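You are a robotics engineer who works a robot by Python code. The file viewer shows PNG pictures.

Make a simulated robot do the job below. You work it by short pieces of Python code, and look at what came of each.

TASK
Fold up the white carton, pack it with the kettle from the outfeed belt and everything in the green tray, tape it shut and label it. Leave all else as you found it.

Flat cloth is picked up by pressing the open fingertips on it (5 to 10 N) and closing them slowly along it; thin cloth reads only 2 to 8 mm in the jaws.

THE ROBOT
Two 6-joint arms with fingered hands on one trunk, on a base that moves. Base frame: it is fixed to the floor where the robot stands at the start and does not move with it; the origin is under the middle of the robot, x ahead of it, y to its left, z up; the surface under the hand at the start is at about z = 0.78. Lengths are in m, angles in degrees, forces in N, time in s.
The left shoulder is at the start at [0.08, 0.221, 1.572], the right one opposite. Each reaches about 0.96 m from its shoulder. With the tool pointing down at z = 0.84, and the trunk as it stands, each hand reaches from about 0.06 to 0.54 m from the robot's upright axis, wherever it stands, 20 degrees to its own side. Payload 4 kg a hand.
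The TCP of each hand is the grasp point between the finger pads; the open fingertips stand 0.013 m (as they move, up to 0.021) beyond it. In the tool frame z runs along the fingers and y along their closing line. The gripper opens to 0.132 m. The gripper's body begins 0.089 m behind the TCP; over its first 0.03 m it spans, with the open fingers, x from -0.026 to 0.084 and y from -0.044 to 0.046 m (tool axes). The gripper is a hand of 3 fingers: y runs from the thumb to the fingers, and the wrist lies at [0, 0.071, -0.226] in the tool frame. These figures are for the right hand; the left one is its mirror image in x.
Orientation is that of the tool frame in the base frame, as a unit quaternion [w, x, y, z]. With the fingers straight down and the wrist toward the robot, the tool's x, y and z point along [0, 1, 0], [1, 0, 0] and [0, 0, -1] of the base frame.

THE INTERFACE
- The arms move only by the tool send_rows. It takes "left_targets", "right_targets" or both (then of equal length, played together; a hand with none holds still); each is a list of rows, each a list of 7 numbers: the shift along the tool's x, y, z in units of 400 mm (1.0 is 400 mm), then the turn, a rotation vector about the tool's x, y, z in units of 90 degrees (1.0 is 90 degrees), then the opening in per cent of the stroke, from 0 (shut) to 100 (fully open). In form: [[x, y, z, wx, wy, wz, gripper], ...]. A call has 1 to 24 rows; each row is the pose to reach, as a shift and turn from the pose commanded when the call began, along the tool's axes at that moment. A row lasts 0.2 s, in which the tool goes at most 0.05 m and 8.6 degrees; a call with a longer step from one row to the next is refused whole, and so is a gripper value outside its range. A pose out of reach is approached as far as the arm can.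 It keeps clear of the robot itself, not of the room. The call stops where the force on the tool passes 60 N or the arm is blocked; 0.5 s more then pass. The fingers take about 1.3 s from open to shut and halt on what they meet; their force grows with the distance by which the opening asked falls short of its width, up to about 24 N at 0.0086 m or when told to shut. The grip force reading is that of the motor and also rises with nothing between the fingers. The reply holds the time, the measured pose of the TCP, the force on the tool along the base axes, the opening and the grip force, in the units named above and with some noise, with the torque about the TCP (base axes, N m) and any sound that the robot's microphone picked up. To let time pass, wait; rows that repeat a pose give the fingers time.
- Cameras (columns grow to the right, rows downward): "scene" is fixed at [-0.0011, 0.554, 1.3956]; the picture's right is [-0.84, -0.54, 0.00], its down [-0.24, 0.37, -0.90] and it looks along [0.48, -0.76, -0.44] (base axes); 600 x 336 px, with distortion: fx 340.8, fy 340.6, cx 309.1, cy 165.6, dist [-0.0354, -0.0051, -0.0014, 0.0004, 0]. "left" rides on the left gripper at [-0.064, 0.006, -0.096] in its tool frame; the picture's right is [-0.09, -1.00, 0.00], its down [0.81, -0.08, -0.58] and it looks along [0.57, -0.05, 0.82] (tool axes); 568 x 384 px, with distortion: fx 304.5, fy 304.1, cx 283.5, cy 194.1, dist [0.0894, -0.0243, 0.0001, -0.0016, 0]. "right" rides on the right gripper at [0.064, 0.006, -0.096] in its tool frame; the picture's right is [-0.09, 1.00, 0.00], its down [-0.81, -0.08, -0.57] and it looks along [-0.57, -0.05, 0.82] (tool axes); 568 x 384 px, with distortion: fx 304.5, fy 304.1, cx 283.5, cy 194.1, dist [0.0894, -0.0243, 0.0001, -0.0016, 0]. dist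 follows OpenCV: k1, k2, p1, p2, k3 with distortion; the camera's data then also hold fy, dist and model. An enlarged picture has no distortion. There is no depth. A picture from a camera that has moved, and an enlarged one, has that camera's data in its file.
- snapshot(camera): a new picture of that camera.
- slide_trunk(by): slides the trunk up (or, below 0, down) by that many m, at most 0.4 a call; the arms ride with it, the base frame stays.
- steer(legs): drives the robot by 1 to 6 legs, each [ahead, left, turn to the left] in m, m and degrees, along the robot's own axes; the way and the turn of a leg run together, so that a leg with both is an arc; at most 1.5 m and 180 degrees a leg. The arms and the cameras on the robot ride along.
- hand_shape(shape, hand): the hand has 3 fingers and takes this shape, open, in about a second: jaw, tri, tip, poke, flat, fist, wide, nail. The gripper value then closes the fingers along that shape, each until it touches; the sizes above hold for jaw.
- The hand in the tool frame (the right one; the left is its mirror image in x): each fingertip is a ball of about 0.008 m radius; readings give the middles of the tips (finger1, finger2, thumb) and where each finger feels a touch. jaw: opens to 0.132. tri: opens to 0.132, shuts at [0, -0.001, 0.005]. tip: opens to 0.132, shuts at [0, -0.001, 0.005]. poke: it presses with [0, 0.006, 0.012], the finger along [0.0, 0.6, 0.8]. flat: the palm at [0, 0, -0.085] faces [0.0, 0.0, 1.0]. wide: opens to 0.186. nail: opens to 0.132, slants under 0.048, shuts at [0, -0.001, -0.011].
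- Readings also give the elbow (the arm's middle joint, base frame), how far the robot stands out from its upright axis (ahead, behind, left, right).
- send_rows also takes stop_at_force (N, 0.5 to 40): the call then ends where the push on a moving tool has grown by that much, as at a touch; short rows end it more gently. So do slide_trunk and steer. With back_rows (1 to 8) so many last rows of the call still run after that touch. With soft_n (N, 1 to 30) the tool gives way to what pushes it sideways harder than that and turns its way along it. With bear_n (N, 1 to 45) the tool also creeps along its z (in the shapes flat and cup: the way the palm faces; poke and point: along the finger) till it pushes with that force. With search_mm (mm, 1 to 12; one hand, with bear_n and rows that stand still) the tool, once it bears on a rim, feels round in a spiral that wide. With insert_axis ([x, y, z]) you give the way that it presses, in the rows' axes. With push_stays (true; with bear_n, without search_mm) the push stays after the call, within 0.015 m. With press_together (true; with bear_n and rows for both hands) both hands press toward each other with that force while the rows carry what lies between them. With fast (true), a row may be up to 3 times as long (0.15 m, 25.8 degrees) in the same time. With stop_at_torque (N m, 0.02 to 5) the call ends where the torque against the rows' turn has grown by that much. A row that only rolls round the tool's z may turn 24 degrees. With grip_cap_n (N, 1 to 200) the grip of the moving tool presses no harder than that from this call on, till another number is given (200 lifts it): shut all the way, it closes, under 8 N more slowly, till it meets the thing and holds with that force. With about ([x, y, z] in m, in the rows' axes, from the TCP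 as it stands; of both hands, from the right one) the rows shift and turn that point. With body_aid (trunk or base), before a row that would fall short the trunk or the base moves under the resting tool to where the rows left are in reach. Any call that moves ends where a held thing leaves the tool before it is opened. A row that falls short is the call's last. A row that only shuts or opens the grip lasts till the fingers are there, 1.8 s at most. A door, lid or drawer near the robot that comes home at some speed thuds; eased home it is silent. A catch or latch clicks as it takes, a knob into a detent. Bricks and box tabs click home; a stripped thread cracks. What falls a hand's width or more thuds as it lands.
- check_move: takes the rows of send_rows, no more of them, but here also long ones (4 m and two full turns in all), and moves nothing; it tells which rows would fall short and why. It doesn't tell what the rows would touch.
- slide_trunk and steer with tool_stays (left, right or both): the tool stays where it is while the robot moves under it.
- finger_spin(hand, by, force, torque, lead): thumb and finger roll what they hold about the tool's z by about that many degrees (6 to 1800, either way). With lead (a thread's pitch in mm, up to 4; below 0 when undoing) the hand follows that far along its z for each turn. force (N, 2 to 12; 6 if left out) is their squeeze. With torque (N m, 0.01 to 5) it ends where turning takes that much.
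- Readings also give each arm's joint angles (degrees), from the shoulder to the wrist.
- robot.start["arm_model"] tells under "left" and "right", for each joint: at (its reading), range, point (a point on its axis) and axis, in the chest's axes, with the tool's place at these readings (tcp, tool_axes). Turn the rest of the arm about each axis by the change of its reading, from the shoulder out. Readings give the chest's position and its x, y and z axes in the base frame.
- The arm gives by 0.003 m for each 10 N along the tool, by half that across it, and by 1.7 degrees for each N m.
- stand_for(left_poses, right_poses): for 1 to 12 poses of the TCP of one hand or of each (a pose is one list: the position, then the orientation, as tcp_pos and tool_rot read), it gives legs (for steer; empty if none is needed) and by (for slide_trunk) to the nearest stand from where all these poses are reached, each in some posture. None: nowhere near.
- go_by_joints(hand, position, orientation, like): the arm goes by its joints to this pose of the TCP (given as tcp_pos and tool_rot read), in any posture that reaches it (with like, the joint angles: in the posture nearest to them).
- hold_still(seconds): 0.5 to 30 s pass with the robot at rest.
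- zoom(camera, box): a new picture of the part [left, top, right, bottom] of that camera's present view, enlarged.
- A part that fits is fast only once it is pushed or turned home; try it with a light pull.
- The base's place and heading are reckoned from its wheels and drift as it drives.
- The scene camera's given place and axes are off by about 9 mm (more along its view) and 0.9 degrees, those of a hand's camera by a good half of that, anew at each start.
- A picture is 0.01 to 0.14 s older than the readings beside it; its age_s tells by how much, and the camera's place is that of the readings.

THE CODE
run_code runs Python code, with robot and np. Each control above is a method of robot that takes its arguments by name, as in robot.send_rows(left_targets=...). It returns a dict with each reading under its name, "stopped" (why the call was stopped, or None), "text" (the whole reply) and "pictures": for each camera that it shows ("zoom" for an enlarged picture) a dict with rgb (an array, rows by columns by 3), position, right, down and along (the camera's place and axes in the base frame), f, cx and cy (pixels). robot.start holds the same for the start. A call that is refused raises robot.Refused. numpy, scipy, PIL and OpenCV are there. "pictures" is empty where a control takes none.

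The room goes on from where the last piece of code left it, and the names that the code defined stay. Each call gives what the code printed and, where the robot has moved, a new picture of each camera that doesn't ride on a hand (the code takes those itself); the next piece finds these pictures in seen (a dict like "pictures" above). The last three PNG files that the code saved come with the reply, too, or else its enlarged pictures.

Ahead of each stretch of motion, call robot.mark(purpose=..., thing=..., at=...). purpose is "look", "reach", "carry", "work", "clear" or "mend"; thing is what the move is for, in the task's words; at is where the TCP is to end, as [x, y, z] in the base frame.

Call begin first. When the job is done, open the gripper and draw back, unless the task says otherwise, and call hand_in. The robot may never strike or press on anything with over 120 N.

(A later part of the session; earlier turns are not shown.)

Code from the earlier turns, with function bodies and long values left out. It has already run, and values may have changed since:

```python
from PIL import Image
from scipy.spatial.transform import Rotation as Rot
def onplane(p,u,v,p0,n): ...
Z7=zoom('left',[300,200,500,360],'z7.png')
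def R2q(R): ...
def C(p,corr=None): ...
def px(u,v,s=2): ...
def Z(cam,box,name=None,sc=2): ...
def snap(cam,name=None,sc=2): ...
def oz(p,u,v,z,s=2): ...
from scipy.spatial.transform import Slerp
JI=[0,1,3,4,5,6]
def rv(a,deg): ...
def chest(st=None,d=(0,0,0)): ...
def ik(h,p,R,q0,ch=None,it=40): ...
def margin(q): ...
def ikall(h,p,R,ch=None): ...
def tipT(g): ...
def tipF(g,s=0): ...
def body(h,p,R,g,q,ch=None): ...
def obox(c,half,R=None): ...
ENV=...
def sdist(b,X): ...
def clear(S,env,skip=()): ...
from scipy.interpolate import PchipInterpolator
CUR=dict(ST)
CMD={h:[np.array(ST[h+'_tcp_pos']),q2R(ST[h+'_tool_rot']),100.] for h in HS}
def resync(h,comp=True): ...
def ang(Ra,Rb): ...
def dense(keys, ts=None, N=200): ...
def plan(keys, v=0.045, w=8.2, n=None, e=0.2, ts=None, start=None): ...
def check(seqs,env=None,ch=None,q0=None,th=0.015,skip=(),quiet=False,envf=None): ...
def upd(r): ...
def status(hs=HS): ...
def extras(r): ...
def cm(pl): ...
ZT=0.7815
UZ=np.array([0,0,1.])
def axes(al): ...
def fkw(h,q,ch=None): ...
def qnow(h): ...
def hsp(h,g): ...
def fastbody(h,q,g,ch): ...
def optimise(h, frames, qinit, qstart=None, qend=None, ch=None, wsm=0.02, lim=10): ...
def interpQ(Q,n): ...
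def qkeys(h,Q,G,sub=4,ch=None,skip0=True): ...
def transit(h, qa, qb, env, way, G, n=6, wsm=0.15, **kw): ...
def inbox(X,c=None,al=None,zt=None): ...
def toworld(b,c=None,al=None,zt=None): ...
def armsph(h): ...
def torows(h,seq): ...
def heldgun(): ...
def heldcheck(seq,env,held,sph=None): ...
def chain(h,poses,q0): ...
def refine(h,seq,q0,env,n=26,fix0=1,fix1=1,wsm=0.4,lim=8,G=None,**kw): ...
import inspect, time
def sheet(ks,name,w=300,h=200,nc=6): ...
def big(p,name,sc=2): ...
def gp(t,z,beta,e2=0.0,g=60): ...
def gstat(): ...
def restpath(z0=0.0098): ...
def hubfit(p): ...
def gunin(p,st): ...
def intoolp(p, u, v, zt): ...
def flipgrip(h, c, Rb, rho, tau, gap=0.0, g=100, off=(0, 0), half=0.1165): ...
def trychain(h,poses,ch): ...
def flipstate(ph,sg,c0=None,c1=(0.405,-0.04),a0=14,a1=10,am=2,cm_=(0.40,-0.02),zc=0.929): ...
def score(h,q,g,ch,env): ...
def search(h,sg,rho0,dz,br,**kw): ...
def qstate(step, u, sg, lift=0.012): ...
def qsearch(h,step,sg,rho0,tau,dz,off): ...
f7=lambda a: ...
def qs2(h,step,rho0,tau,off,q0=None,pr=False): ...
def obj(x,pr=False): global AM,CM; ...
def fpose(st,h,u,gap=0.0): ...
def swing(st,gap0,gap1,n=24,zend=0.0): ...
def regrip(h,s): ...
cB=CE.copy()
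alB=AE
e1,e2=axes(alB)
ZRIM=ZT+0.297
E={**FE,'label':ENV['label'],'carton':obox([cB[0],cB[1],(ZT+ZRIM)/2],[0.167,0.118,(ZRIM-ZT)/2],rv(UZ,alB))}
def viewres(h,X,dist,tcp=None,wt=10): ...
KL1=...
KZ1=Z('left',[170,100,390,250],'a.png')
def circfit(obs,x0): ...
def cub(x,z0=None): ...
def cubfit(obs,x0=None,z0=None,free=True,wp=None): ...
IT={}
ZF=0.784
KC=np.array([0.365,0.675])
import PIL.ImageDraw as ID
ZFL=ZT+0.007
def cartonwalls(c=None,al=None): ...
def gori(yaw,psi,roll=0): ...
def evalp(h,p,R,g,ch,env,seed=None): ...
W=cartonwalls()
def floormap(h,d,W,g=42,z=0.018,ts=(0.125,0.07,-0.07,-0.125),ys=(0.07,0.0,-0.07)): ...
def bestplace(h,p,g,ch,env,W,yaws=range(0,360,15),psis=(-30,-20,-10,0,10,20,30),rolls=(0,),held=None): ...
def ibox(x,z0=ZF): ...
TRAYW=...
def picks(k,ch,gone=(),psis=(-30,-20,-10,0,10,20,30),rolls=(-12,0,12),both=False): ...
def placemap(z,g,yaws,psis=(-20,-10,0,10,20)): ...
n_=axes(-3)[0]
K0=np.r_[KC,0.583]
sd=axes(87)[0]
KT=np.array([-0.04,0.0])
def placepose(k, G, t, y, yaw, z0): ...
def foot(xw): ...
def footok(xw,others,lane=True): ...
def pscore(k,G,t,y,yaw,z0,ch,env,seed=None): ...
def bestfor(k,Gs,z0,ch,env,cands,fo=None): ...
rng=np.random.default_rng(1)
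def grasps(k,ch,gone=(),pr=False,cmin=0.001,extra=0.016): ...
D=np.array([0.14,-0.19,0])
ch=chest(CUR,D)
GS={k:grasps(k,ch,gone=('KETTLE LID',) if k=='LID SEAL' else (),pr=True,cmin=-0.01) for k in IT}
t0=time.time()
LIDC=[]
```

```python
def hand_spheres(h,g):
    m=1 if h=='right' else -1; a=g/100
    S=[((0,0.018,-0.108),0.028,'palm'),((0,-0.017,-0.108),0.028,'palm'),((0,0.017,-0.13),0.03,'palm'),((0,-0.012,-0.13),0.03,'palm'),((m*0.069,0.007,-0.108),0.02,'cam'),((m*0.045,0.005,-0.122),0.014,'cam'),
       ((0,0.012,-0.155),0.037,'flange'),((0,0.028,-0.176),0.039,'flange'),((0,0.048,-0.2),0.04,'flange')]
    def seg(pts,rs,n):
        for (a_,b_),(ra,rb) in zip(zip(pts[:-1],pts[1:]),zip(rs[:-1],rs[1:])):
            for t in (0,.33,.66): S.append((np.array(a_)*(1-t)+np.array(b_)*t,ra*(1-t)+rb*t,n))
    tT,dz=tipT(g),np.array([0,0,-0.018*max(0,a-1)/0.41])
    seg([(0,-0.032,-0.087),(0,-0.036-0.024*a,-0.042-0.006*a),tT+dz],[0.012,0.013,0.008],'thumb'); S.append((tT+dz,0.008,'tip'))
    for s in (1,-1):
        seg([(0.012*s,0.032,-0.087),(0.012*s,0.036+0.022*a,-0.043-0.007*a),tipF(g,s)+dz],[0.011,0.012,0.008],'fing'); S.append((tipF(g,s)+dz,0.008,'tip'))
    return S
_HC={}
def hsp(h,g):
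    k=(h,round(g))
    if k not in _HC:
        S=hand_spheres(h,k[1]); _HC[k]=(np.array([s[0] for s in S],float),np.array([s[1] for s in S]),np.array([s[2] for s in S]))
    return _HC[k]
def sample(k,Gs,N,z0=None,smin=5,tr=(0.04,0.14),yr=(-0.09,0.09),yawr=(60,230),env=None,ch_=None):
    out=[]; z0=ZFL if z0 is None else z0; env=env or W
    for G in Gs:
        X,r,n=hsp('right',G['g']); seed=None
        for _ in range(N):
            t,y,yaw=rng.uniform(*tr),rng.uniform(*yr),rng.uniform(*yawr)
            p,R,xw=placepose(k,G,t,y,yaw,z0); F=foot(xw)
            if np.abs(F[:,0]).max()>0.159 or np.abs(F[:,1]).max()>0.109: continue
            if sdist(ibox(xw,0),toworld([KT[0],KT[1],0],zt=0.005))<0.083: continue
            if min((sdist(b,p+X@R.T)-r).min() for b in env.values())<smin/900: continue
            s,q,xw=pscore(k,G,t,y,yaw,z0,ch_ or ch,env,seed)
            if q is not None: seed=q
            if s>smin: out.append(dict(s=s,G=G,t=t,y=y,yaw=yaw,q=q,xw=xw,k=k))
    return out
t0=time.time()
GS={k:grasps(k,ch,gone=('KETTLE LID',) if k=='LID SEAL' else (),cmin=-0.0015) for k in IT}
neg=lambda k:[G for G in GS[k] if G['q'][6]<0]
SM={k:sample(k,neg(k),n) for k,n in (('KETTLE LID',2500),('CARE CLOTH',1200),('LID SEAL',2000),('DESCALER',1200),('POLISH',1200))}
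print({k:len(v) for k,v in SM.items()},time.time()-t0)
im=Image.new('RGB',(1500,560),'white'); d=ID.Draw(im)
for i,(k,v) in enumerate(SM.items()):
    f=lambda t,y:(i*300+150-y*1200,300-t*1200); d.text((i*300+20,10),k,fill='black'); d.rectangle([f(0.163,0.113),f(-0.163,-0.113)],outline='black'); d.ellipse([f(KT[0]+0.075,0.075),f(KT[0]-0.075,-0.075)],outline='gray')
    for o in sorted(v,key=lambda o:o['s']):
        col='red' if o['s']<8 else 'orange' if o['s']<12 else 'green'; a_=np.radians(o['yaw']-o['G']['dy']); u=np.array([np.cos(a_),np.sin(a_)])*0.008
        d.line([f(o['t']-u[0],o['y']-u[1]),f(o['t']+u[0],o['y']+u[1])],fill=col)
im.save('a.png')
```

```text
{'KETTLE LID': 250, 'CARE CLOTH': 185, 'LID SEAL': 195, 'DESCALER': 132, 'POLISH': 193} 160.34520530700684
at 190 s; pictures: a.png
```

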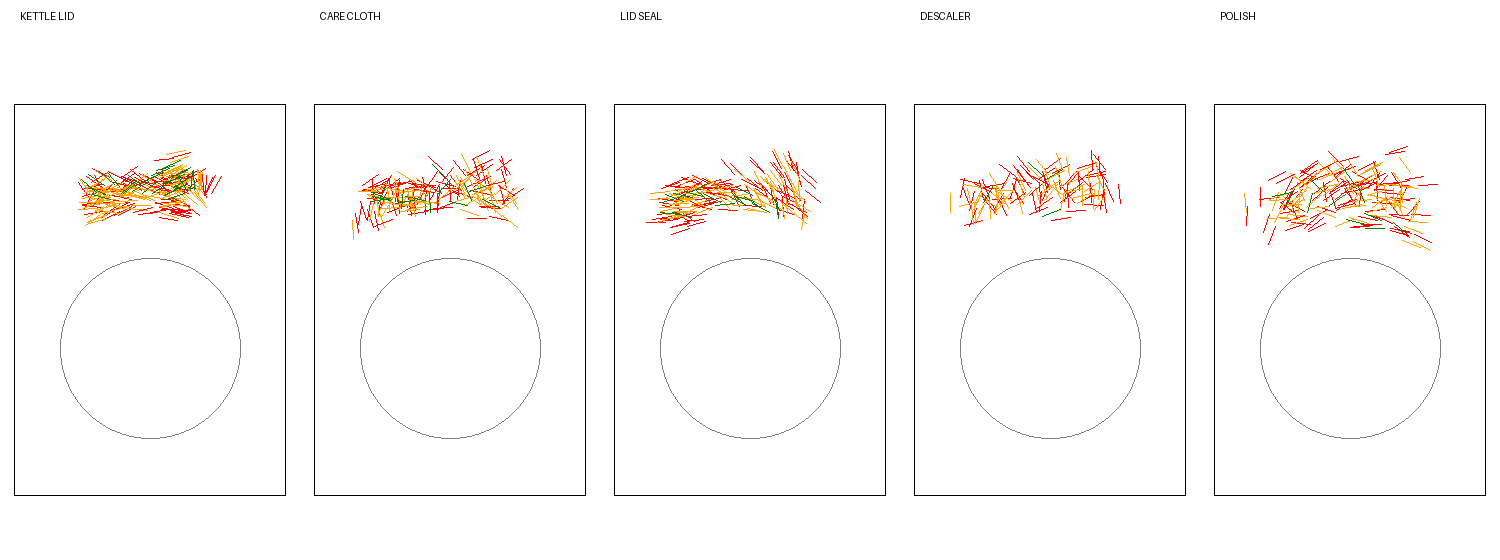

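```python
ORDER=['LID SEAL','CARE CLOTH','FILTER','DESCALER','POLISH','KETTLE LID','WHISTLE']
ON={'FILTER':'LID SEAL','DESCALER':'CARE CLOTH','POLISH':'DESCALER','WHISTLE':'FILTER'}
NOM={'LID SEAL':(0.088,0.013),'CARE CLOTH':(0.078,0.074),'KETTLE LID':(0.098,-0.05)}
def overlap(xa,xb):
    out=9
    for a_,b_ in ((xa,xb),(xb,xa)):
        b=ibox(a_,0); P=cub(b_,0)[1]; P=np.vstack([P*u+np.roll(P,1,0)*(1-u) for u in np.linspace(0,1,9)]); out=min(out,(np.abs((P-b[0])@b[2])[:,:2]-b[1][:2]).max(1).min())
    return out
def tune(k,Gs,placed,ch,N=120,future=()):
    if k in ON: sup=placed[ON[k]]; z0=sup['z0']+sup['xw'][5]; c0=np.array([sup['t'],sup['y']]); tol=0.009
    else: z0=ZFL; c0=np.array(NOM[k]); tol=0.012
    env={**W,**{j:ibox(o['xw'],o['z0']) for j,o in placed.items()}}; best=None
    for G in Gs:
        def ev(x,seed=None):
            p,R,xw=placepose(k,G,x[0],x[1],x[2],z0); F=foot(xw)
            f=min(0.158-F[:,0].max(),0.108-np.abs(F[:,1]).max(),sdist(ibox(xw,0),toworld([KT[0],KT[1],0],zt=0.005))-0.085,tol-np.abs(x[:2]-c0).max())
            for j,o in placed.items():
                if o['z0']+o['xw'][5]>z0+0.002: f=min(f,overlap(xw,o['xw'])-0.005)
            for xo in future: f=min(f,overlap(xw,xo)-0.005)
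            s,q,_=pscore(k,G,x[0],x[1],x[2],z0,ch,env,seed); return s+min(0,f)*3000-(0 if q is None or q[6]<0 else 50),q,xw
        c=[(ev(np.r_[c0,yw]),yw) for yw in (90,120,150,180)]; (s,q,xw),yw=max(c,key=lambda a:a[0][0]); x=np.r_[c0,yw]
        if best and s<best['s']-35: continue
        for i in range(N):
            x2=x+rng.normal(size=3)*np.array([0.003,0.003,7])*(1-0.7*i/N); s2,q2,xw2=ev(x2,q)
            if s2>s: s,q,xw,x=s2,q2,xw2,x2
        if best is None or s>best['s']: best=dict(s=s,G=G,t=x[0],y=x[1],yaw=x[2],q=q,xw=xw,z0=z0,k=k)
    return best
def nomx(k,az): return np.r_[toworld([*NOM[k],0])[:2],alB+az,IT[k][3:]]
def layout(D,N=50):
    ch=chest(CUR,D); placed={}
    for i,k in enumerate(ORDER):
        Gs=[G for G in grasps(k,ch,gone=ORDER[:i],cmin=-0.0015) if G['q'][6]<5 and -20<G['psi']<20]
        fut=[nomx(j,0) for j in ('CARE CLOTH','KETTLE LID') if j not in placed and j!=k and ON.get(k)!=j]
        o=tune(k,Gs,placed,ch,N,fut)
        if o is None: print('  no grasp',k); return placed
        placed[k]=o; G=o['G']; print('  ',k,round(o['s'],1),'grip',G['dy'],G['psi'],round(G['m']),round(G['c']*1000),'J7',int(G['q'][6]),'place',round(o['t'],3),round(o['y'],3),round(o['yaw']),o['q'][JI].round().astype(int).tolist() if o['q'] is not None else None)
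    return placed
t0=time.time(); LAY={}
for D in [(0.14,-0.19,0),(0.11,-0.17,0)]:
    print(D); LAY[D]=layout(np.array(D)); print(time.time()-t0)
```

```text
(0.14, -0.19, 0)
   LID SEAL 13.6 grip 270 10 24 0 J7 -67 place 0.085 0.013 185 [-66, 25, 32, -51, -48, -100]
   CARE CLOTH 13.9 grip 180 -5 19 29 J7 -22 place 0.077 0.075 184 [-66, 25, 32, -49, -38, -91]
   FILTER 5.9 grip 90 0 6 5 J7 -2 place 0.089 0.021 156 [-65, 24, 39, -46, -62, -80]
   DESCALER 8.3 grip 180 -10 17 29 J7 -155 place 0.083 0.083 179 [-65, 21, 42, -45, -41, -91]
   POLISH 11.5 grip 180 -10 27 16 J7 -40 place 0.083 0.076 176 [-65, 17, 54, -40, -49, -95]
   KETTLE LID 6.1 grip 270 -10 11 63 J7 -34 place 0.1 -0.044 94 [-60, 17, 58, -34, -99, -39]
   WHISTLE 12.3 grip 180 0 10 26 J7 -75 place 0.089 0.021 169 [-64, 16, 55, -42, -60, -97]
13.133803844451904
(0.11, -0.17, 0)
   LID SEAL 14.1 grip 270 10 24 0 J7 -65 place 0.078 0.01 180 [-62, 24, 34, -50, -50, -100]
   CARE CLOTH 10.5 grip 180 -5 7 29 J7 -20 place 0.078 0.074 180 [-62, 24, 34, -49, -38, -92]
   FILTER 6.8 grip 270 18 16 -1 J7 -155 place 0.07 0.012 199 [-65, 19, 45, -50, -48, -121]
   DESCALER 8.9 grip 180 -10 15 29 J7 -155 place 0.085 0.08 176 [-61, 20, 44, -44, -40, -93]
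   POLISH 11.1 grip 180 -10 29 16 J7 -41 place 0.082 0.085 185 [-60, 16, 55, -34, -40, -111]
   KETTLE LID 2.5 grip 270 0 8 63 J7 -48 place 0.097 -0.051 104 [-53, 20, 55, -34, -95, -58]
   WHISTLE -6.5 grip 180 -10 11 27 J7 -69 place 0.072 0.021 134 [-63, 14, 58, -43, -75, -64]
25.388120889663696
at 190 s; pictures: none, as the robot has not moved
```

```python
D=np.array([0.14,-0.19,0]); PL=LAY[(0.14,-0.19,0)]
q=qnow('left')
for u in (0.25,0.5,0.75,1):
    q,e=ik('left',CMD['left'][0],CMD['left'][1],q,chest(CUR,D*u)); print(q[JI].round(),round(e,4),{k:(round(float(v[0]),3),v[1]) for k,v in clear(body('left',*CMD['left'],q,chest(CUR,D*u)),{k:E[k] for k in('carton','table','sheet')}).items()})
qr=qnow('right')
for u in (0.25,0.5,0.75,1):
    print({k:(round(float(v[0]),3),v[1]) for k,v in clear(body('right',CMD['right'][0]+D*u,CMD['right'][1],80,qr,chest(CUR,D*u)),{k:E[k] for k in('carton','lid','printer','wall')}).items()})
poses=[]
for k in ORDER[:6]:
    o=PL[k]; p,R,_=placepose(k,o['G'],o['t'],o['y'],o['yaw'],o['z0'])
    poses+=[[float(v) for v in np.r_[o['G']['p'],R2q(o['G']['R'])]],[float(v) for v in np.r_[p,R2q(R)]]]
print(robot.stand_for(right_poses=poses)['text'])
print(CUR['robot x, y, heading'],CUR['chest position'])
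```

```text
[ 46.   0.  83.   8. -87.  18.] 0.0 {'carton': (0.128, 'elbow'), 'table': (0.157, 'tip'), 'sheet': (0.296, 'cam')}
[ 55.   2.  81.   7. -88.  10.] 0.0 {'carton': (0.101, 'elbow'), 'table': (0.157, 'tip'), 'sheet': (0.296, 'cam')}
[ 62.   6.  77.   7. -88.   2.] 0.0 {'carton': (0.088, 'elbow'), 'table': (0.157, 'tip'), 'sheet': (0.296, 'cam')}
[ 69.  11.  70.   6. -88.  -5.] 0.0 {'carton': (0.086, 'elbow'), 'table': (0.157, 'tip'), 'sheet': (0.296, 'cam')}
{'carton': (0.113, 'elbow'), 'lid': (0.109, 'thumb'), 'printer': (0.177, 'tip'), 'wall': (0.261, 'tip')}
{'carton': (0.124, 'elbow'), 'lid': (0.123, 'thumb'), 'printer': (0.168, 'tip'), 'wall': (0.224, 'tip')}
{'carton': (0.151, 'elbow'), 'lid': (0.137, 'thumb'), 'printer': (0.17, 'tip'), 'wall': (0.187, 'tip')}
{'carton': (0.189, 'elbow'), 'lid': (0.162, 'thumb'), 'printer': (0.19, 'tip'), 'wall': (0.151, 'tip')}
legs: None
by: None
[-0.0029, 0.0033, 0.1] [0.0028, -0.0002, 1.5716]
at 190 s; pictures: scene
```

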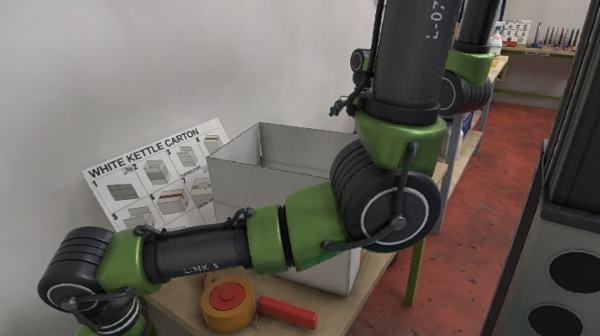

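```python
resync('right')
def cmj(h,qa,qb,n=20,g=50,ch=None):
    seq=[fkw(h,q,ch)+(g,) for q in interpQ([qa,qb],n+1)[1:]]
    t=robot.check_move(**{h+'_targets':torows(h,seq)})['text']; return [l for l in t.split('\n') if 'short' in l or 'reach' in l]
for k in ORDER:
    o=PL[k]
    print(k,'pick',o['G']['q'][JI].round(),[s[:200] for s in cmj('right',qnow('right'),o['G']['q'])])
    print(k,'place',o['q'][JI].round(),[s[:300] for s in cmj('right',qnow('right'),o['q'])])
print(robot.stand_for(right_poses=poses[0::2])['text'].split('\n')[:2],robot.stand_for(right_poses=poses[1::2])['text'].split('\n')[:2])
```

```text
LID SEAL pick [ 51.  -0.  67. -34. -91. -67.] ['every row is in reach']
LID SEAL place [ -66.   25.   32.  -51.  -48. -100.] ['every row is in reach']
CARE CLOTH pick [ 30.  17.  44. -22. -96. -23.] ['every row is in reach']
CARE CLOTH place [-66.  25.  32. -49. -38. -91.] ['every row is in reach']
FILTER pick [ 14.  29.  24.  -2. -93.  -3.] ['every row is in reach']
FILTER place [-65.  24.  39. -46. -62. -80.] ['every row is in reach']
DESCALER pick [  28.    4.   62.   -7.  -25. -155.] ['every row is in reach']
DESCALER place [-65.  21.  42. -45. -41. -91.] ['every row is in reach']
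POLISH pick [  9.  -1.  67. -36. -88. -41.] ['every row is in reach']
POLISH place [-65.  17.  54. -40. -49. -95.] ['every row is in reach']
KETTLE LID pick [  20.  -23.  100.  -31. -104.  -35.] ['every row is in reach']
KETTLE LID place [-60.  17.  58. -34. -99. -39.] ['every row is in reach']
WHISTLE pick [  9.  28.  28. -49. -56. -76.] ['every row is in reach']
WHISTLE place [-64.  16.  55. -42. -60. -97.] ['every row is in reach']
['legs: None', 'by: None'] ['legs: []', 'by: -0.2']
at 190 s; pictures: scene
```

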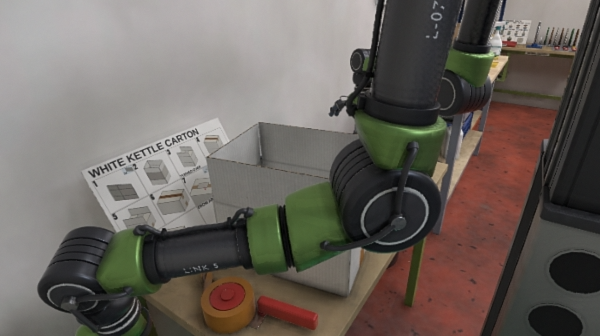

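```python
robot.mark(purpose='reach',thing='green tray: step over to reach its boxes and the carton',at=[float(x) for x in CMD['right'][0]+D])
r=upd(robot.steer(legs=[[0.14,-0.19,0]],tool_stays='left')); extras(r); print(r['stopped'],CUR['t'],CUR['robot x, y, heading'],CUR['chest position'],CUR['chest axes'])
resync('left'); resync('right'); status()
TR2=snap('right','a.png'); KL2=snap('left','b.png'); S3=snap('scene','c.png')
```

```text
>> stops so far: 1, the hardest at 62 N
None 195.6 [0.1384, -0.1868, 0.1] [0.1404, -0.1856, 1.5728] [[1.0, -0.0006, -0.0011], [0.0006, 1.0, -0.0008], [0.0011, 0.0008, 1.0]]
l tcp [0.4247 0.4998 0.8975] err [0. 0. 0.] 0.0 deg F [0.0, 0.1, 0.0] T [0.02, 0.0, 0.02] w 0.1314 gf 0.0 q [70, 11, 70, 7, -87, -6]
r tcp [ 0.617  -0.6126  0.9836] err [0. 0. 0.] 0.0 deg F [0.6, 0.1, -0.1] T [-0.01, 0.01, -0.01] w 0.1054 gf 0.1 q [32, -1, 99, 7, -103, -5]
at 196 s; pictures: scene, a.png, b.png, c.png
```

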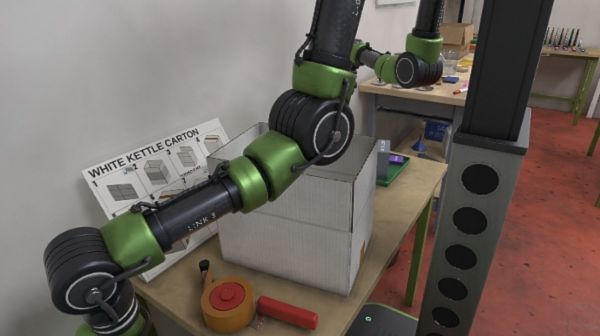

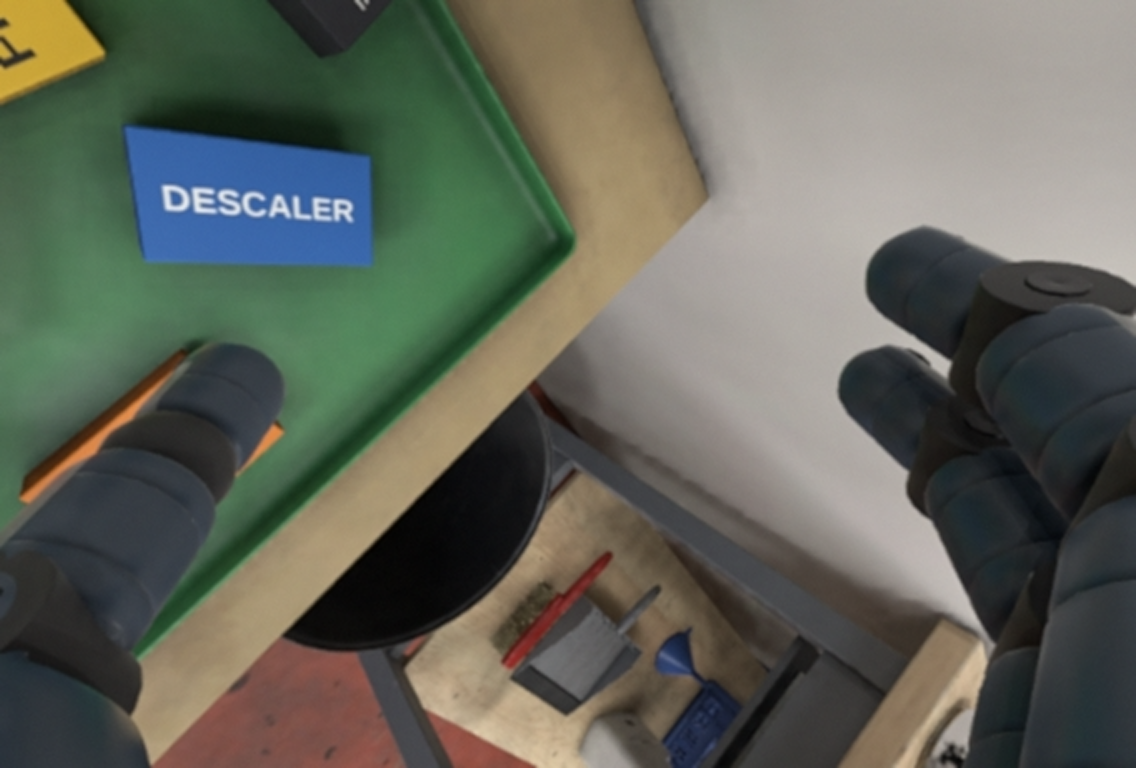

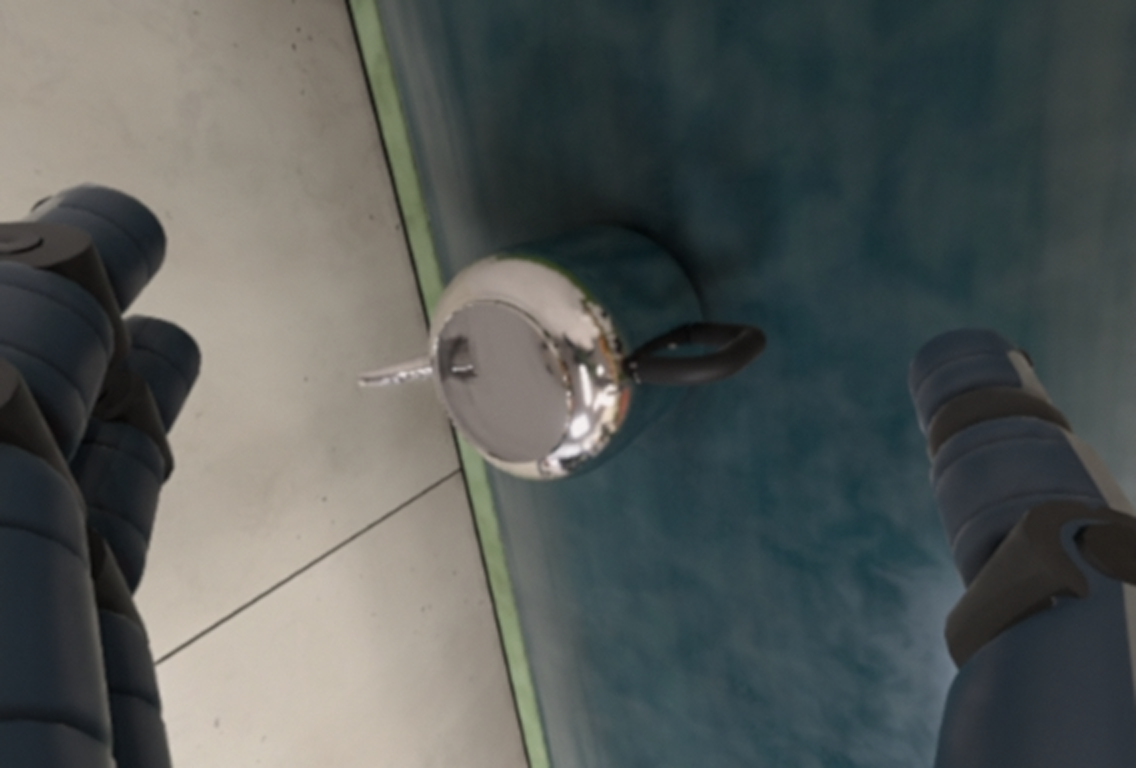

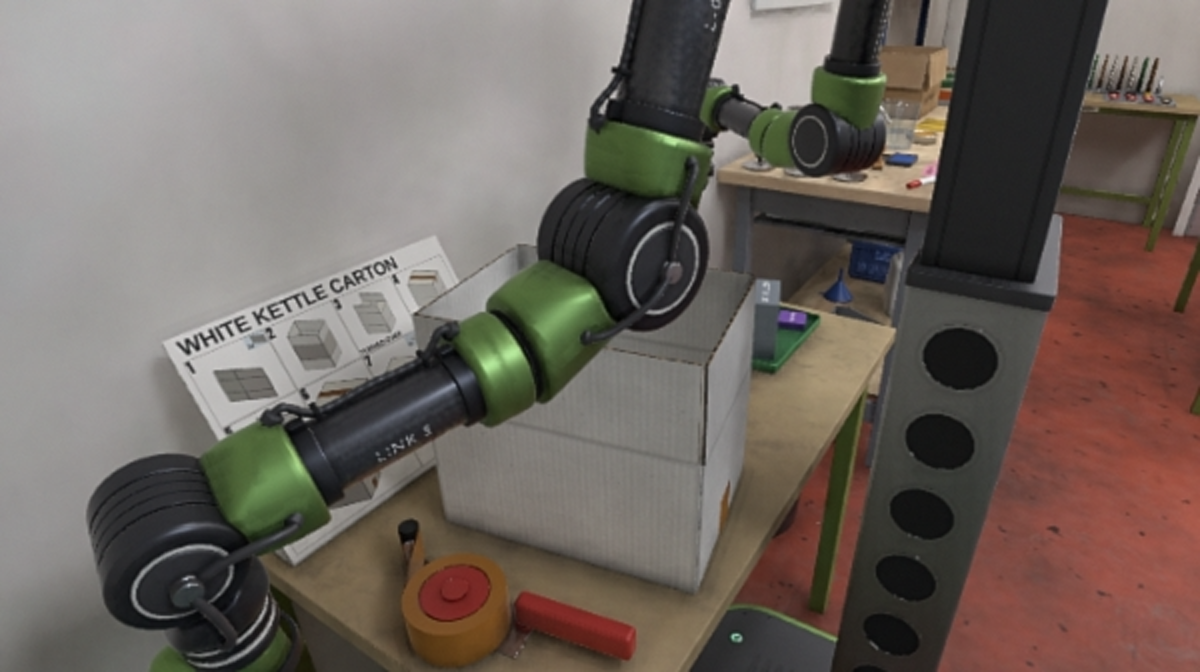

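```python
T,_=cub(IT['DESCALER'])
for u,v in [(124,125),(371,156),(372,265),(144,260)]:
    X=oz(TR2,u,v,T[0,2]); i=np.linalg.norm(T-X,axis=1).argmin(); print((X-T[i]).round(4))
print('kettle',oz(KL2,359,381,0.7245)-oz(KL1,357,381,0.7245),oz(KL2,766,341,0.637)-oz(KL1,764,341,0.637))
SZ2=Z('scene',[370,132,420,190],'a.png')
for nm,(u,v),z in [('NL',(706,366),ZRIM),('FL',(414,316),ZRIM),('FR',(519,244),ZRIM),('NR',(754,275),ZRIM)]: print(nm,inbox(oz(S3,u,v,z+0.001),zt=ZT)[0].round(4))
```

```text
[-0.0058  0.0063  0.    ]
[-0.0046  0.0058  0.    ]
[-0.0052  0.0054  0.    ]
[-0.0059  0.0059  0.    ]
kettle [-0.0021  0.0017  0.    ] [-0.0013  0.0016  0.    ]
NL [-0.1636  0.1179  0.298 ]
FL [0.1596 0.1212 0.298 ]
FR [ 0.163  -0.1186  0.298 ]
NR [-0.1611 -0.1149  0.298 ]
at 196 s; pictures: a.png
```

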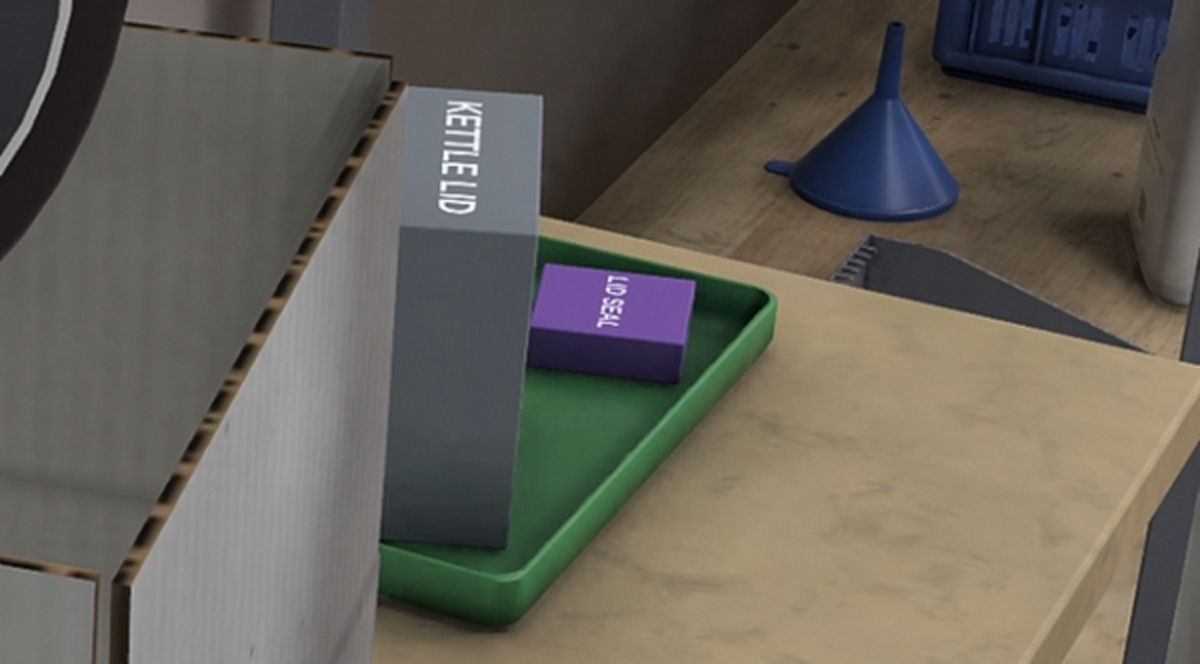

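```python
OFF=np.array([-0.003,0.003,0.0]); cB_true=cB.copy(); cB=cB+OFF[:2]+0.0015*e2[:2]; W=cartonwalls()
xl,e=cubfit([(SZ2,[(542,96),(535,234),(400,226)],[(506,548)])],IT['KETTLE LID']); print('lid',xl[:6].round(4),IT['KETTLE LID'].round(4))
xs,e=cubfit([(SZ2,[(545,264),(696,280),(686,344)],[(679,382),(528,366)])],IT['LID SEAL']); print('seal',xs[:6].round(4),e)
IT['LID SEAL']=xs[:6].copy(); IT['LID SEAL'][:2]+=(IT['KETTLE LID']-xl[:6])[:2]
for k in IT: IT[k][:2]+=OFF[:2]
TRAYW={k:(b[0]+OFF,b[1],b[2]) for k,b in TRAYW.items()}
ROOM={k:(ENV[k][0]+OFF,ENV[k][1],ENV[k][2]) for k in ('table','sheet','printer','wall','roll','roller','handle')}
ROOM['column']=obox(ENV['column'][0]+np.r_[CUR['chest position'][:2],0],ENV['column'][1])
PACKED={}
def trayenv(skip=()): return {j:ibox(v) for j,v in IT.items() if j not in PACKED and j not in skip}
def packenv(): return {j:ibox(o['xw'],o['z0']) for j,o in PACKED.items()}
def mkgrasp(k,dy,psi,extra=0.016,dz=0.0):
    x=IT[k]; w=x[4] if dy%180 else x[3]; g=min(100,(w+extra)/0.132*100); R=gori(x[2]+dy,psi,0); low=min((R@t_)[2] for t_ in (tipT(g),tipF(g,1),tipF(g,-1)))
    z=max(ZF+0.013-low,ZF+x[5]-(0.02 if k=='KETTLE LID' else 0.009))+dz; p=np.r_[x[:2]-(R@[0,0,0.005])[:2],z]
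    q,m,c=evalp('right',p,R,g,chest(CUR),{**trayenv([k]),**TRAYW}); return dict(dy=dy,psi=psi,m=m,c=c,q=q,p=p,R=R,g=g,w=w)
for psi in (10,5,0,-5):
    G=mkgrasp('LID SEAL',270,psi); print(psi,G['q'][JI].round(),{k:(round(float(v[0]),3),str(v[1])) for k,v in clear(body('right',G['p'],G['R'],G['g'],G['q'],chest(CUR)),{**trayenv(['LID SEAL']),**TRAYW}).items() if v[0]<0.03})
for nm,(u,v) in [('corner far',(772,292)),('corner near',(512,578)),('mid',(650,425))]: print(nm,oz(SZ2,u,v,0.802).round(4))
```

```text
lid [  0.3683  -0.5501 108.7298   0.1107   0.0409   0.1092] [  0.3656  -0.543  108.9288   0.1113   0.0496   0.1103]
seal [  0.3503  -0.6622 104.2568   0.052    0.0515   0.015 ] 0.6004225336275204
10 [ 52.   0.  66. -33. -92. -64.] {'KETTLE LID': (0.013, 'cam'), 't1': (0.015, 'thumb'), 't3': (-0.006, 'tip')}
5 [ 51.  -3.  69. -34. -90. -60.] {'KETTLE LID': (0.008, 'cam'), 't1': (0.015, 'tip'), 't3': (-0.006, 'tip')}
0 [ 49.  -5.  72. -35. -88. -55.] {'KETTLE LID': (0.002, 'cam'), 't1': (0.015, 'tip'), 't3': (-0.006, 'tip')}
-5 [ 47.  -8.  75. -37. -86. -51.] {'KETTLE LID': (-0.002, 'cam'), 't1': (0.016, 'tip'), 't3': (-0.006, 'tip')}
corner far [ 0.3041 -0.6916  0.802 ]
corner near [ 0.3132 -0.4566  0.802 ]
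mid [ 0.3089 -0.5741  0.802 ]
at 196 s; pictures: none, as the robot has not moved
```

```python
IT['LID SEAL']=np.array([0.3453+OFF[0],-0.657+OFF[1],104.3,0.052,0.0515,0.015])
TRAYW['t3']=obox([0.2995,-0.575,0.792],[0.002,0.12,0.008],rv(UZ,-1.9))
ORDER=['CARE CLOTH','FILTER','DESCALER','POLISH','KETTLE LID','LID SEAL','WHISTLE']
ON={'LID SEAL':'FILTER','DESCALER':'CARE CLOTH','POLISH':'DESCALER','WHISTLE':'LID SEAL'}
NOM={'FILTER':(0.088,0.015),'CARE CLOTH':(0.078,0.074),'KETTLE LID':(0.098,-0.048)}
def layout(start=0,N=90,cmin=-0.004):
    ch=chest(CUR); placed=dict(PACKED)
    for i,k in enumerate(ORDER):
        if k in PACKED: continue
        Gs=[G for G in grasps(k,ch,gone=ORDER[:i],cmin=cmin) if G['q'][6]<5 and -20<G['psi']<20]
        fut=[nomx(j,0) for j in ('CARE CLOTH','KETTLE LID') if j not in placed and j!=k and ON.get(k)!=j]
        o=tune(k,Gs,placed,ch,N,fut)
        if o is None: print('  no grasp',k); return placed
        placed[k]=o; G=o['G']; print('  ',k,round(o['s'],1),'grip',G['dy'],G['psi'],round(G['m']),round(G['c']*1000),'J7',int(G['q'][6]),'place',round(o['t'],3),round(o['y'],3),round(o['yaw']),o['q'][JI].round().astype(int).tolist() if o['q'] is not None else None)
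    return placed
PL=layout()
def drawlay(PL,name='a.png'):
    im=Image.new('RGB',(600,800),'white'); d=ID.Draw(im); f=lambda t,y:(300-y*2200,400-t*2200)
    d.rectangle([f(0.163,0.113),f(-0.163,-0.113)],outline='black'); d.ellipse([f(KT[0]+0.075,KT[1]+0.075),f(KT[0]-0.075,KT[1]-0.075)],outline='gray')
    for (k,o),col in zip(PL.items(),['orange','gold','blue','red','gray','purple','black']): d.polygon([f(*p) for p in foot(o['xw'])],outline=col)
    im.save(name)
drawlay(PL)
```

```text
CARE CLOTH 14.5 grip 270 -5 42 0 J7 -93 place 0.074 0.072 181 [-67, 25, 32, -50, -40, -88]
   FILTER -99 grip 270 18 20 -1 J7 -152 place 0.094 0.011 99 None
   DESCALER 11.4 grip 180 0 23 29 J7 -138 place 0.072 0.066 191 [-67, 21, 43, -43, -42, -107]
   POLISH 12.8 grip 180 0 25 16 J7 -49 place 0.071 0.064 194 [-67, 17, 54, -37, -46, -117]
   KETTLE LID 10.3 grip 270 0 9 65 J7 -47 place 0.1 -0.039 98 [-57, 23, 49, -30, -99, -48]
  no grasp LID SEAL
at 196 s; pictures: a.png
```

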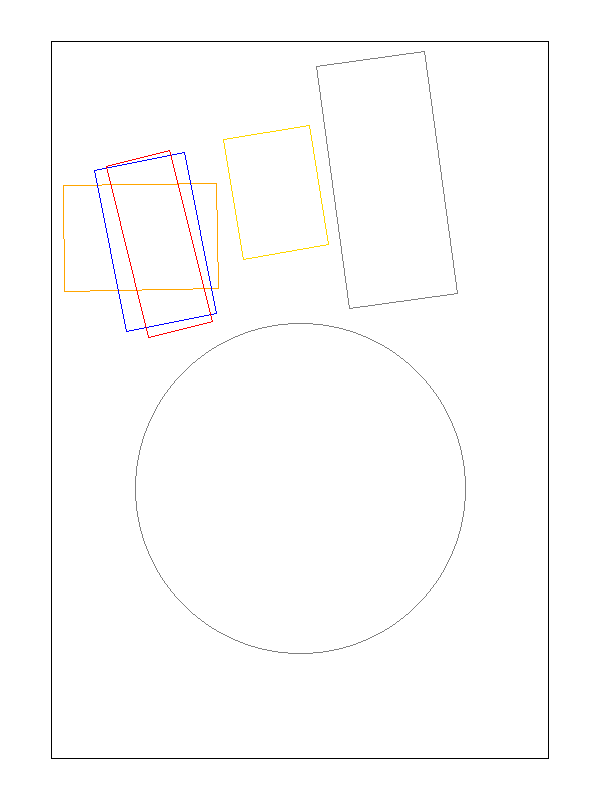

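```python
def evalp(h,p,R,g,ch,env,seed=None):
    if seed is not None: q,e=ik(h,p,R,seed,ch,25)
    if seed is None or e>1e-3 or q[5]>0:
        s=ikall(h,p,R,ch)
        if not s: return None
        q=s[0]
    q=(q+180)%360-180; t,R_,A,r,n=fastbody(h,q,g,ch); return q,min(margin(q),q[3]-12,abs(q[5])-8),min((sdist(b,A)-r).min() for b in env.values())
ch=chest(CUR)
for k,c_ in (('FILTER',[(90,-5),(90,0),(90,5),(90,10),(270,10),(270,14),(180,0),(180,10)]),('LID SEAL',[(270,-10),(270,0),(270,10)])):
    for dy,psi in c_:
        try: G=mkgrasp(k,dy,psi)
        except TypeError: print(k,dy,psi,'unreachable'); continue
        print(k,dy,psi,G['q'][JI].round(),{j:(round(float(v[0]),3),str(v[1])) for j,v in clear(body('right',G['p'],G['R'],G['g'],G['q'],ch),{**trayenv([k,'KETTLE LID']),**TRAYW,**ROOM}).items() if v[0]<0.02 and j!='table'})
GR={'CARE CLOTH':[(180,-10),(180,-5),(180,0)],'FILTER':[(90,0),(90,5),(270,10),(270,14)],'DESCALER':[(180,-10),(180,0)],'POLISH':[(180,-10),(180,0)],'KETTLE LID':[(270,-18),(270,-10),(270,0)],'LID SEAL':[(270,-5),(270,0),(270,5),(270,10)],'WHISTLE':[(180,-18),(180,-10),(180,0)]}
def trygr(k):
    out=[]
    for dy,psi in GR[k]:
        try: out.append(mkgrasp(k,dy,psi))
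        except TypeError: pass
    return out
def layout(N=100):
    ch=chest(CUR); placed=dict(PACKED)
    for i,k in enumerate(ORDER):
        if k in PACKED: continue
        fut=[nomx(j,0) for j in ('CARE CLOTH','KETTLE LID') if j not in placed and j!=k and ON.get(k)!=j]
        o=tune(k,trygr(k),placed,ch,N,fut); placed[k]=o; G=o['G']; print('  ',k,round(o['s'],1),'grip',G['dy'],G['psi'],round(G['m']),'J7',int(G['q'][6]),'place',round(o['t'],3),round(o['y'],3),round(o['yaw']),o['q'][JI].round().astype(int).tolist() if o['q'] is not None else None)
    return placed
PL=layout(); drawlay(PL)
```

```text
FILTER 90 -5 [ 12.  29.  24.  -5. -93.   2.] {'POLISH': (0.006, 'thumb')}
FILTER 90 0 [ 14.  30.  23.  -2. -92.  -3.] {'POLISH': (0.005, 'thumb')}
FILTER 90 5 [ 17.  31.  21.  -0. -92.  -8.] {'POLISH': (0.004, 'thumb')}
FILTER 90 10 [ 19.  33.  17.   2. -90. -13.] {'POLISH': (0.003, 'thumb')}
FILTER 270 10 [   9.   -2.   68.  -19.  -28. -168.] {'POLISH': (-0.001, 'tip'), 't0': (0.014, 'fing')}
FILTER 270 14 [   6.   -2.   67.  -29.  -29. -160.] {'POLISH': (-0.001, 'tip'), 't0': (0.013, 'fing')}
FILTER 180 0 [  5.  10.  53. -42. -74. -68.] {'DESCALER': (-0.001, 'thumb'), 't0': (-0.011, 'tip')}
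FILTER 180 10 [  5.  20.  40. -40. -77. -73.] {'DESCALER': (-0.003, 'thumb'), 't0': (-0.009, 'tip')}
LID SEAL 270 -10 [ 46. -11.  77. -39. -83. -46.] {'t1': (0.014, 'tip'), 't3': (-0.006, 'tip')}
LID SEAL 270 0 [ 50.  -6.  72. -35. -88. -56.] {'t1': (0.013, 'tip'), 't3': (-0.006, 'tip')}
LID SEAL 270 10 [ 53.   0.  66. -33. -92. -64.] {'t1': (0.013, 'tip'), 't3': (-0.006, 'tip')}
   CARE CLOTH 15.3 grip 180 -5 20 J7 -22 place 0.077 0.073 182 [-67, 25, 32, -50, -39, -89]
   FILTER 11.0 grip 90 5 9 J7 -7 place 0.088 0.013 175 [-64, 24, 33, -49, -50, -92]
   DESCALER 9.4 grip 180 -10 17 J7 -155 place 0.083 0.073 171 [-66, 21, 42, -47, -47, -82]
   POLISH 12.0 grip 180 -10 27 J7 -40 place 0.082 0.082 182 [-65, 17, 54, -38, -44, -102]
   KETTLE LID 6.3 grip 270 -18 13 J7 -24 place 0.093 -0.049 78 [-62, 17, 56, -31, -104, -19]
   LID SEAL 13.7 grip 270 5 25 J7 -60 place 0.084 0.012 167 [-65, 22, 42, -46, -60, -91]
   WHISTLE 12.4 grip 180 0 15 J7 -75 place 0.079 0.015 160 [-65, 17, 54, -43, -66, -88]
at 196 s; pictures: a.png
```

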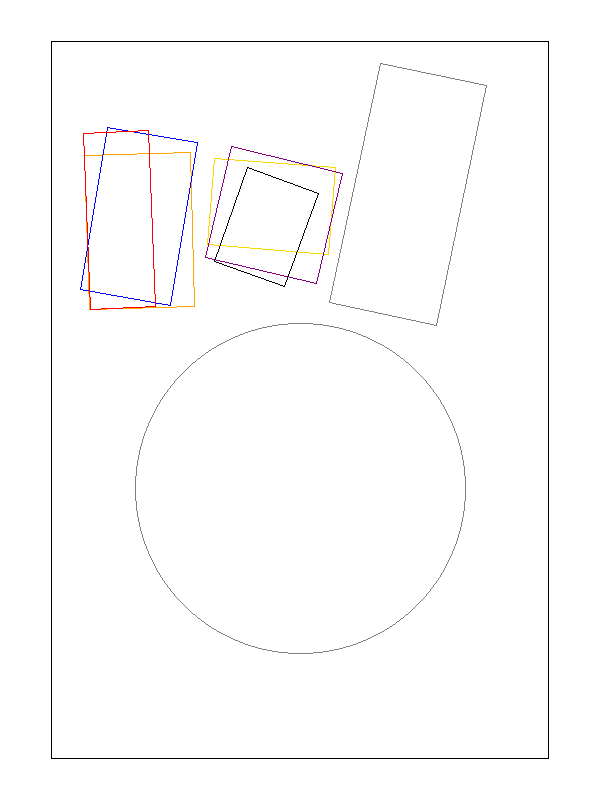

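```python
def heldof(k,G):
    x=IT[k]; n=[max(2,int(round(v/0.022))+1) for v in x[3:]]; r=0.006
    g_=np.array([[a_,b_,c_] for a_ in np.linspace(-1,1,n[0]) for b_ in np.linspace(-1,1,n[1]) for c_ in np.linspace(-1,1,n[2]) if sum(abs(v)==1 for v in (a_,b_,c_))>=2])
    b=ibox(x); X=b[0]+(g_*(b[1]-r*0.6))@b[2].T; return (X-G['p'])@G['R'],np.full(len(X),r)
def slerp(Ra,Rb,u): return Slerp([0,1],Rot.from_matrix([Ra,Rb]))(u).as_matrix()
def resample(Q,n):
    Q=np.array(Q); P=np.array([fkw('right',q)[0] for q in Q]); s=np.r_[0,np.cumsum(np.linalg.norm(np.diff(P,axis=0),axis=1)+np.abs(np.diff(Q,axis=0)).max(1)*0.002+1e-6)]
    return list(PchipInterpolator(s,Q)(np.linspace(0,s[-1],n+2)))
def inout(qtray,qbox,env,g,held=None,n=22,zs=1.135,wsm=0.3,gend=None):
    # joint path from a pose over the tray to a pose low in the carton
    h='right'; ch=chest(CUR); pa,Ra=fkw(h,qtray); pb,Rb=fkw(h,qbox); Qi=[np.array(qbox)]
    cen=toworld([0.03,0.0,0]); 
    for z in np.linspace(pb[2],zs,5)[1:]:
        u=(z-pb[2])/(zs-pb[2]); Qi.append(ik(h,np.r_[pb[:2]+(cen[:2]-pb[:2])*u*0.6,z],Rb,Qi[-1],ch)[0])
    qt=Qi[-1]; pt=fkw(h,qt)[0]
    for u,z in ((0.3,zs+0.01),(0.55,zs-0.03),(0.8,(zs+pa[2])/2)):
        q=qt*(1-u)+qtray*u; Qi.append(ik(h,np.r_[pt[:2]*(1-u)+pa[:2]*u,z],fkw(h,q)[1],q,ch)[0])
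    Qi.append(np.array(qtray)); Qi=resample(Qi[::-1],n); sph=armsph('left')
    Gs=np.full(n+2,g) if gend is None else np.interp(np.linspace(0,1,n+2),[0,0.15,0.4,1],[gend,gend,g,g])
    fr=[]
    for i in range(1,n+1):
        deep=np.clip((min(i,n+1-i)-0.5)/3,0.25,1)
        F=dict(g=Gs[i],env=env,res=lambda t,R:np.zeros(0),mtip=0.028*deep,mf=0.028*deep,m=0.028*deep,marm=0.03*deep,sph=sph)
        if held is not None: F['held']=held; F['mheld']=0.03*deep
        fr.append(F)
    Q,c=optimise(h,fr,Qi[1:-1],Qi[0],Qi[-1],wsm=wsm,lim=8); return [Qi[0]]+Q+[Qi[-1]],Gs
def fullenv(skip=()): return {**W,**ROOM,**trayenv(skip),**packenv(),**TRAYW}
def rows_from(h,Q,G,vf,w=8.2,start=None):
    # dense joint path -> rows; vf(p) gives the step length allowed at p
    K=qkeys(h,Q,list(G) if hasattr(G,'__len__') else G,8,skip0=False); P=np.array([k[0] for k in K])
    c=np.array([max(np.linalg.norm(b[0]-a[0])/vf((a[0]+b[0])/2),ang(a[1],b[1])/w) for a,b in zip(K[:-1],K[1:])]); s=np.r_[0,np.cumsum(c+1e-9)]
    n=int(np.ceil(s[-1])); f=dense(K,s); return [f(u) for u in np.linspace(0,1,n+1)[1:]]
def vf(p):
    b=inbox(p)[0]
    if abs(b[0])<0.19 and abs(b[1])<0.14: return float(np.interp(p[2],[0.80,0.86,0.95,1.08,1.12],[0.01,0.022,0.032,0.036,0.047]))
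    return float(np.interp(p[2],[0.80,0.85,0.92],[0.012,0.03,0.047]))
k='CARE CLOTH'; o=PL[k]; G=o['G']
pre=(G['p']+UZ*0.07,G['R'],G['g']); qpre=ik('right',pre[0],pre[1],G['q'],ch)[0]
Q,Gs=transit('right',qnow('right'),qpre,fullenv(),None,[80,G['g']],n=3,wsm=0.25); kk=qkeys('right',Q,Gs,2); kk[-1]=pre
plA=plan({'right':kk},v=0.04); check(plA,env=fullenv(),th=0.03); print(cm(plA))
t0=time.time()
pp,Rp,_=placepose(k,G,o['t'],o['y'],o['yaw'],o['z0']); qb=ik('right',pp+UZ*0.02,Rp,o['q'],ch)[0]; qa=ik('right',G['p']+UZ*0.03,G['R'],G['q'],ch)[0]
HD=heldof(k,G); Q,Gs=inout(qa,qb,fullenv([k]),G['g'],HD); print(time.time()-t0)
for q in Q: print(q[JI].round().astype(int),inbox(fkw('right',q)[0],zt=ZFL)[0].round(3))
seq=rows_from('right',Q,Gs,vf); check({'right':seq},env=fullenv([k]),q0={'right':qa},th=0.03); heldcheck(seq,{j:b for j,b in fullenv([k]).items() if j[0]=='w' or j in IT},HD)
```

```text
right 7 rows; margin (np.float64(4.9), 'J6', 6) ikerr 0.0000 dq 5 end [31, 10, 67, -23, -110, -29] {}
True
7.462265253067017
[  31   14   55  -22 -102  -26] [ 0.005 -0.618  0.045]
[  25   12   61  -23 -103  -33] [ 0.046 -0.597  0.064]
[  20   12   66  -24 -104  -40] [ 0.082 -0.57   0.086]
[  14   11   72  -25 -105  -47] [ 0.115 -0.538  0.108]
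[   9   10   77  -26 -105  -54] [ 0.142 -0.503  0.132]
[   3    9   82  -27 -105  -61] [ 0.165 -0.464  0.156]
[  -2    9   86  -28 -106  -67] [ 0.183 -0.423  0.181]
[  -8    9   90  -29 -106  -74] [ 0.197 -0.38   0.206]
[ -13   10   94  -29 -106  -81] [ 0.207 -0.335  0.231]
[ -19   11   97  -30 -105  -87] [ 0.214 -0.29   0.256]
[ -25   12   99  -31 -104  -93] [ 0.218 -0.243  0.282]
[ -30   13  101  -31 -103  -99] [ 0.219 -0.194  0.308]
[ -36   15  103  -31 -102 -105] [ 0.217 -0.141  0.334]
[ -43   17  103  -30 -101 -110] [ 0.193 -0.084  0.341]
[ -50   18  102  -28 -100 -114] [ 0.162 -0.025  0.346]
[ -56   19  100  -25  -99 -117] [0.123 0.03  0.344]
[ -61   16   94  -24  -96 -119] [0.069 0.036 0.278]
[ -62   14   87  -26  -90 -119] [0.063 0.032 0.227]
[ -64   14   80  -28  -82 -117] [0.064 0.029 0.183]
[ -64   14   73  -31  -75 -114] [0.065 0.028 0.141]
[ -65   15   66  -34  -67 -111] [0.071 0.029 0.106]
[ -65   17   58  -37  -59 -106] [0.079 0.04  0.08 ]
[ -66   19   50  -41  -52 -101] [0.081 0.057 0.059]
[-67  21  43 -44 -44 -96] [0.077 0.072 0.039]
right 34 rows; margin (np.float64(9.3), 'J6', 9) ikerr 0.0000 dq 6 end [-67, 21, 43, -44, -44, -96] {'DESCALER': (0.021, 'tip', 0), 'wF': (0.014, 'tip', 22), 'wL': (0.013, 'wrist', 31), 'wR': (0.013, 'fore', 33)}
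held {'wF': (0.027, 22), 'wN': (0.182, 24), 'wL': (0.013, 33), 'wR': (0.029, 17), 'wall': (0.139, 9), 'WHISTLE': (0.059, 3), 'FILTER': (0.05, 2), 'DESCALER': (0.021, 0), 'POLISH': (0.033, 0), 'KETTLE LID': (0.094, 0), 'LID SEAL': (0.128, 0)}
at 196 s; pictures: scene
```

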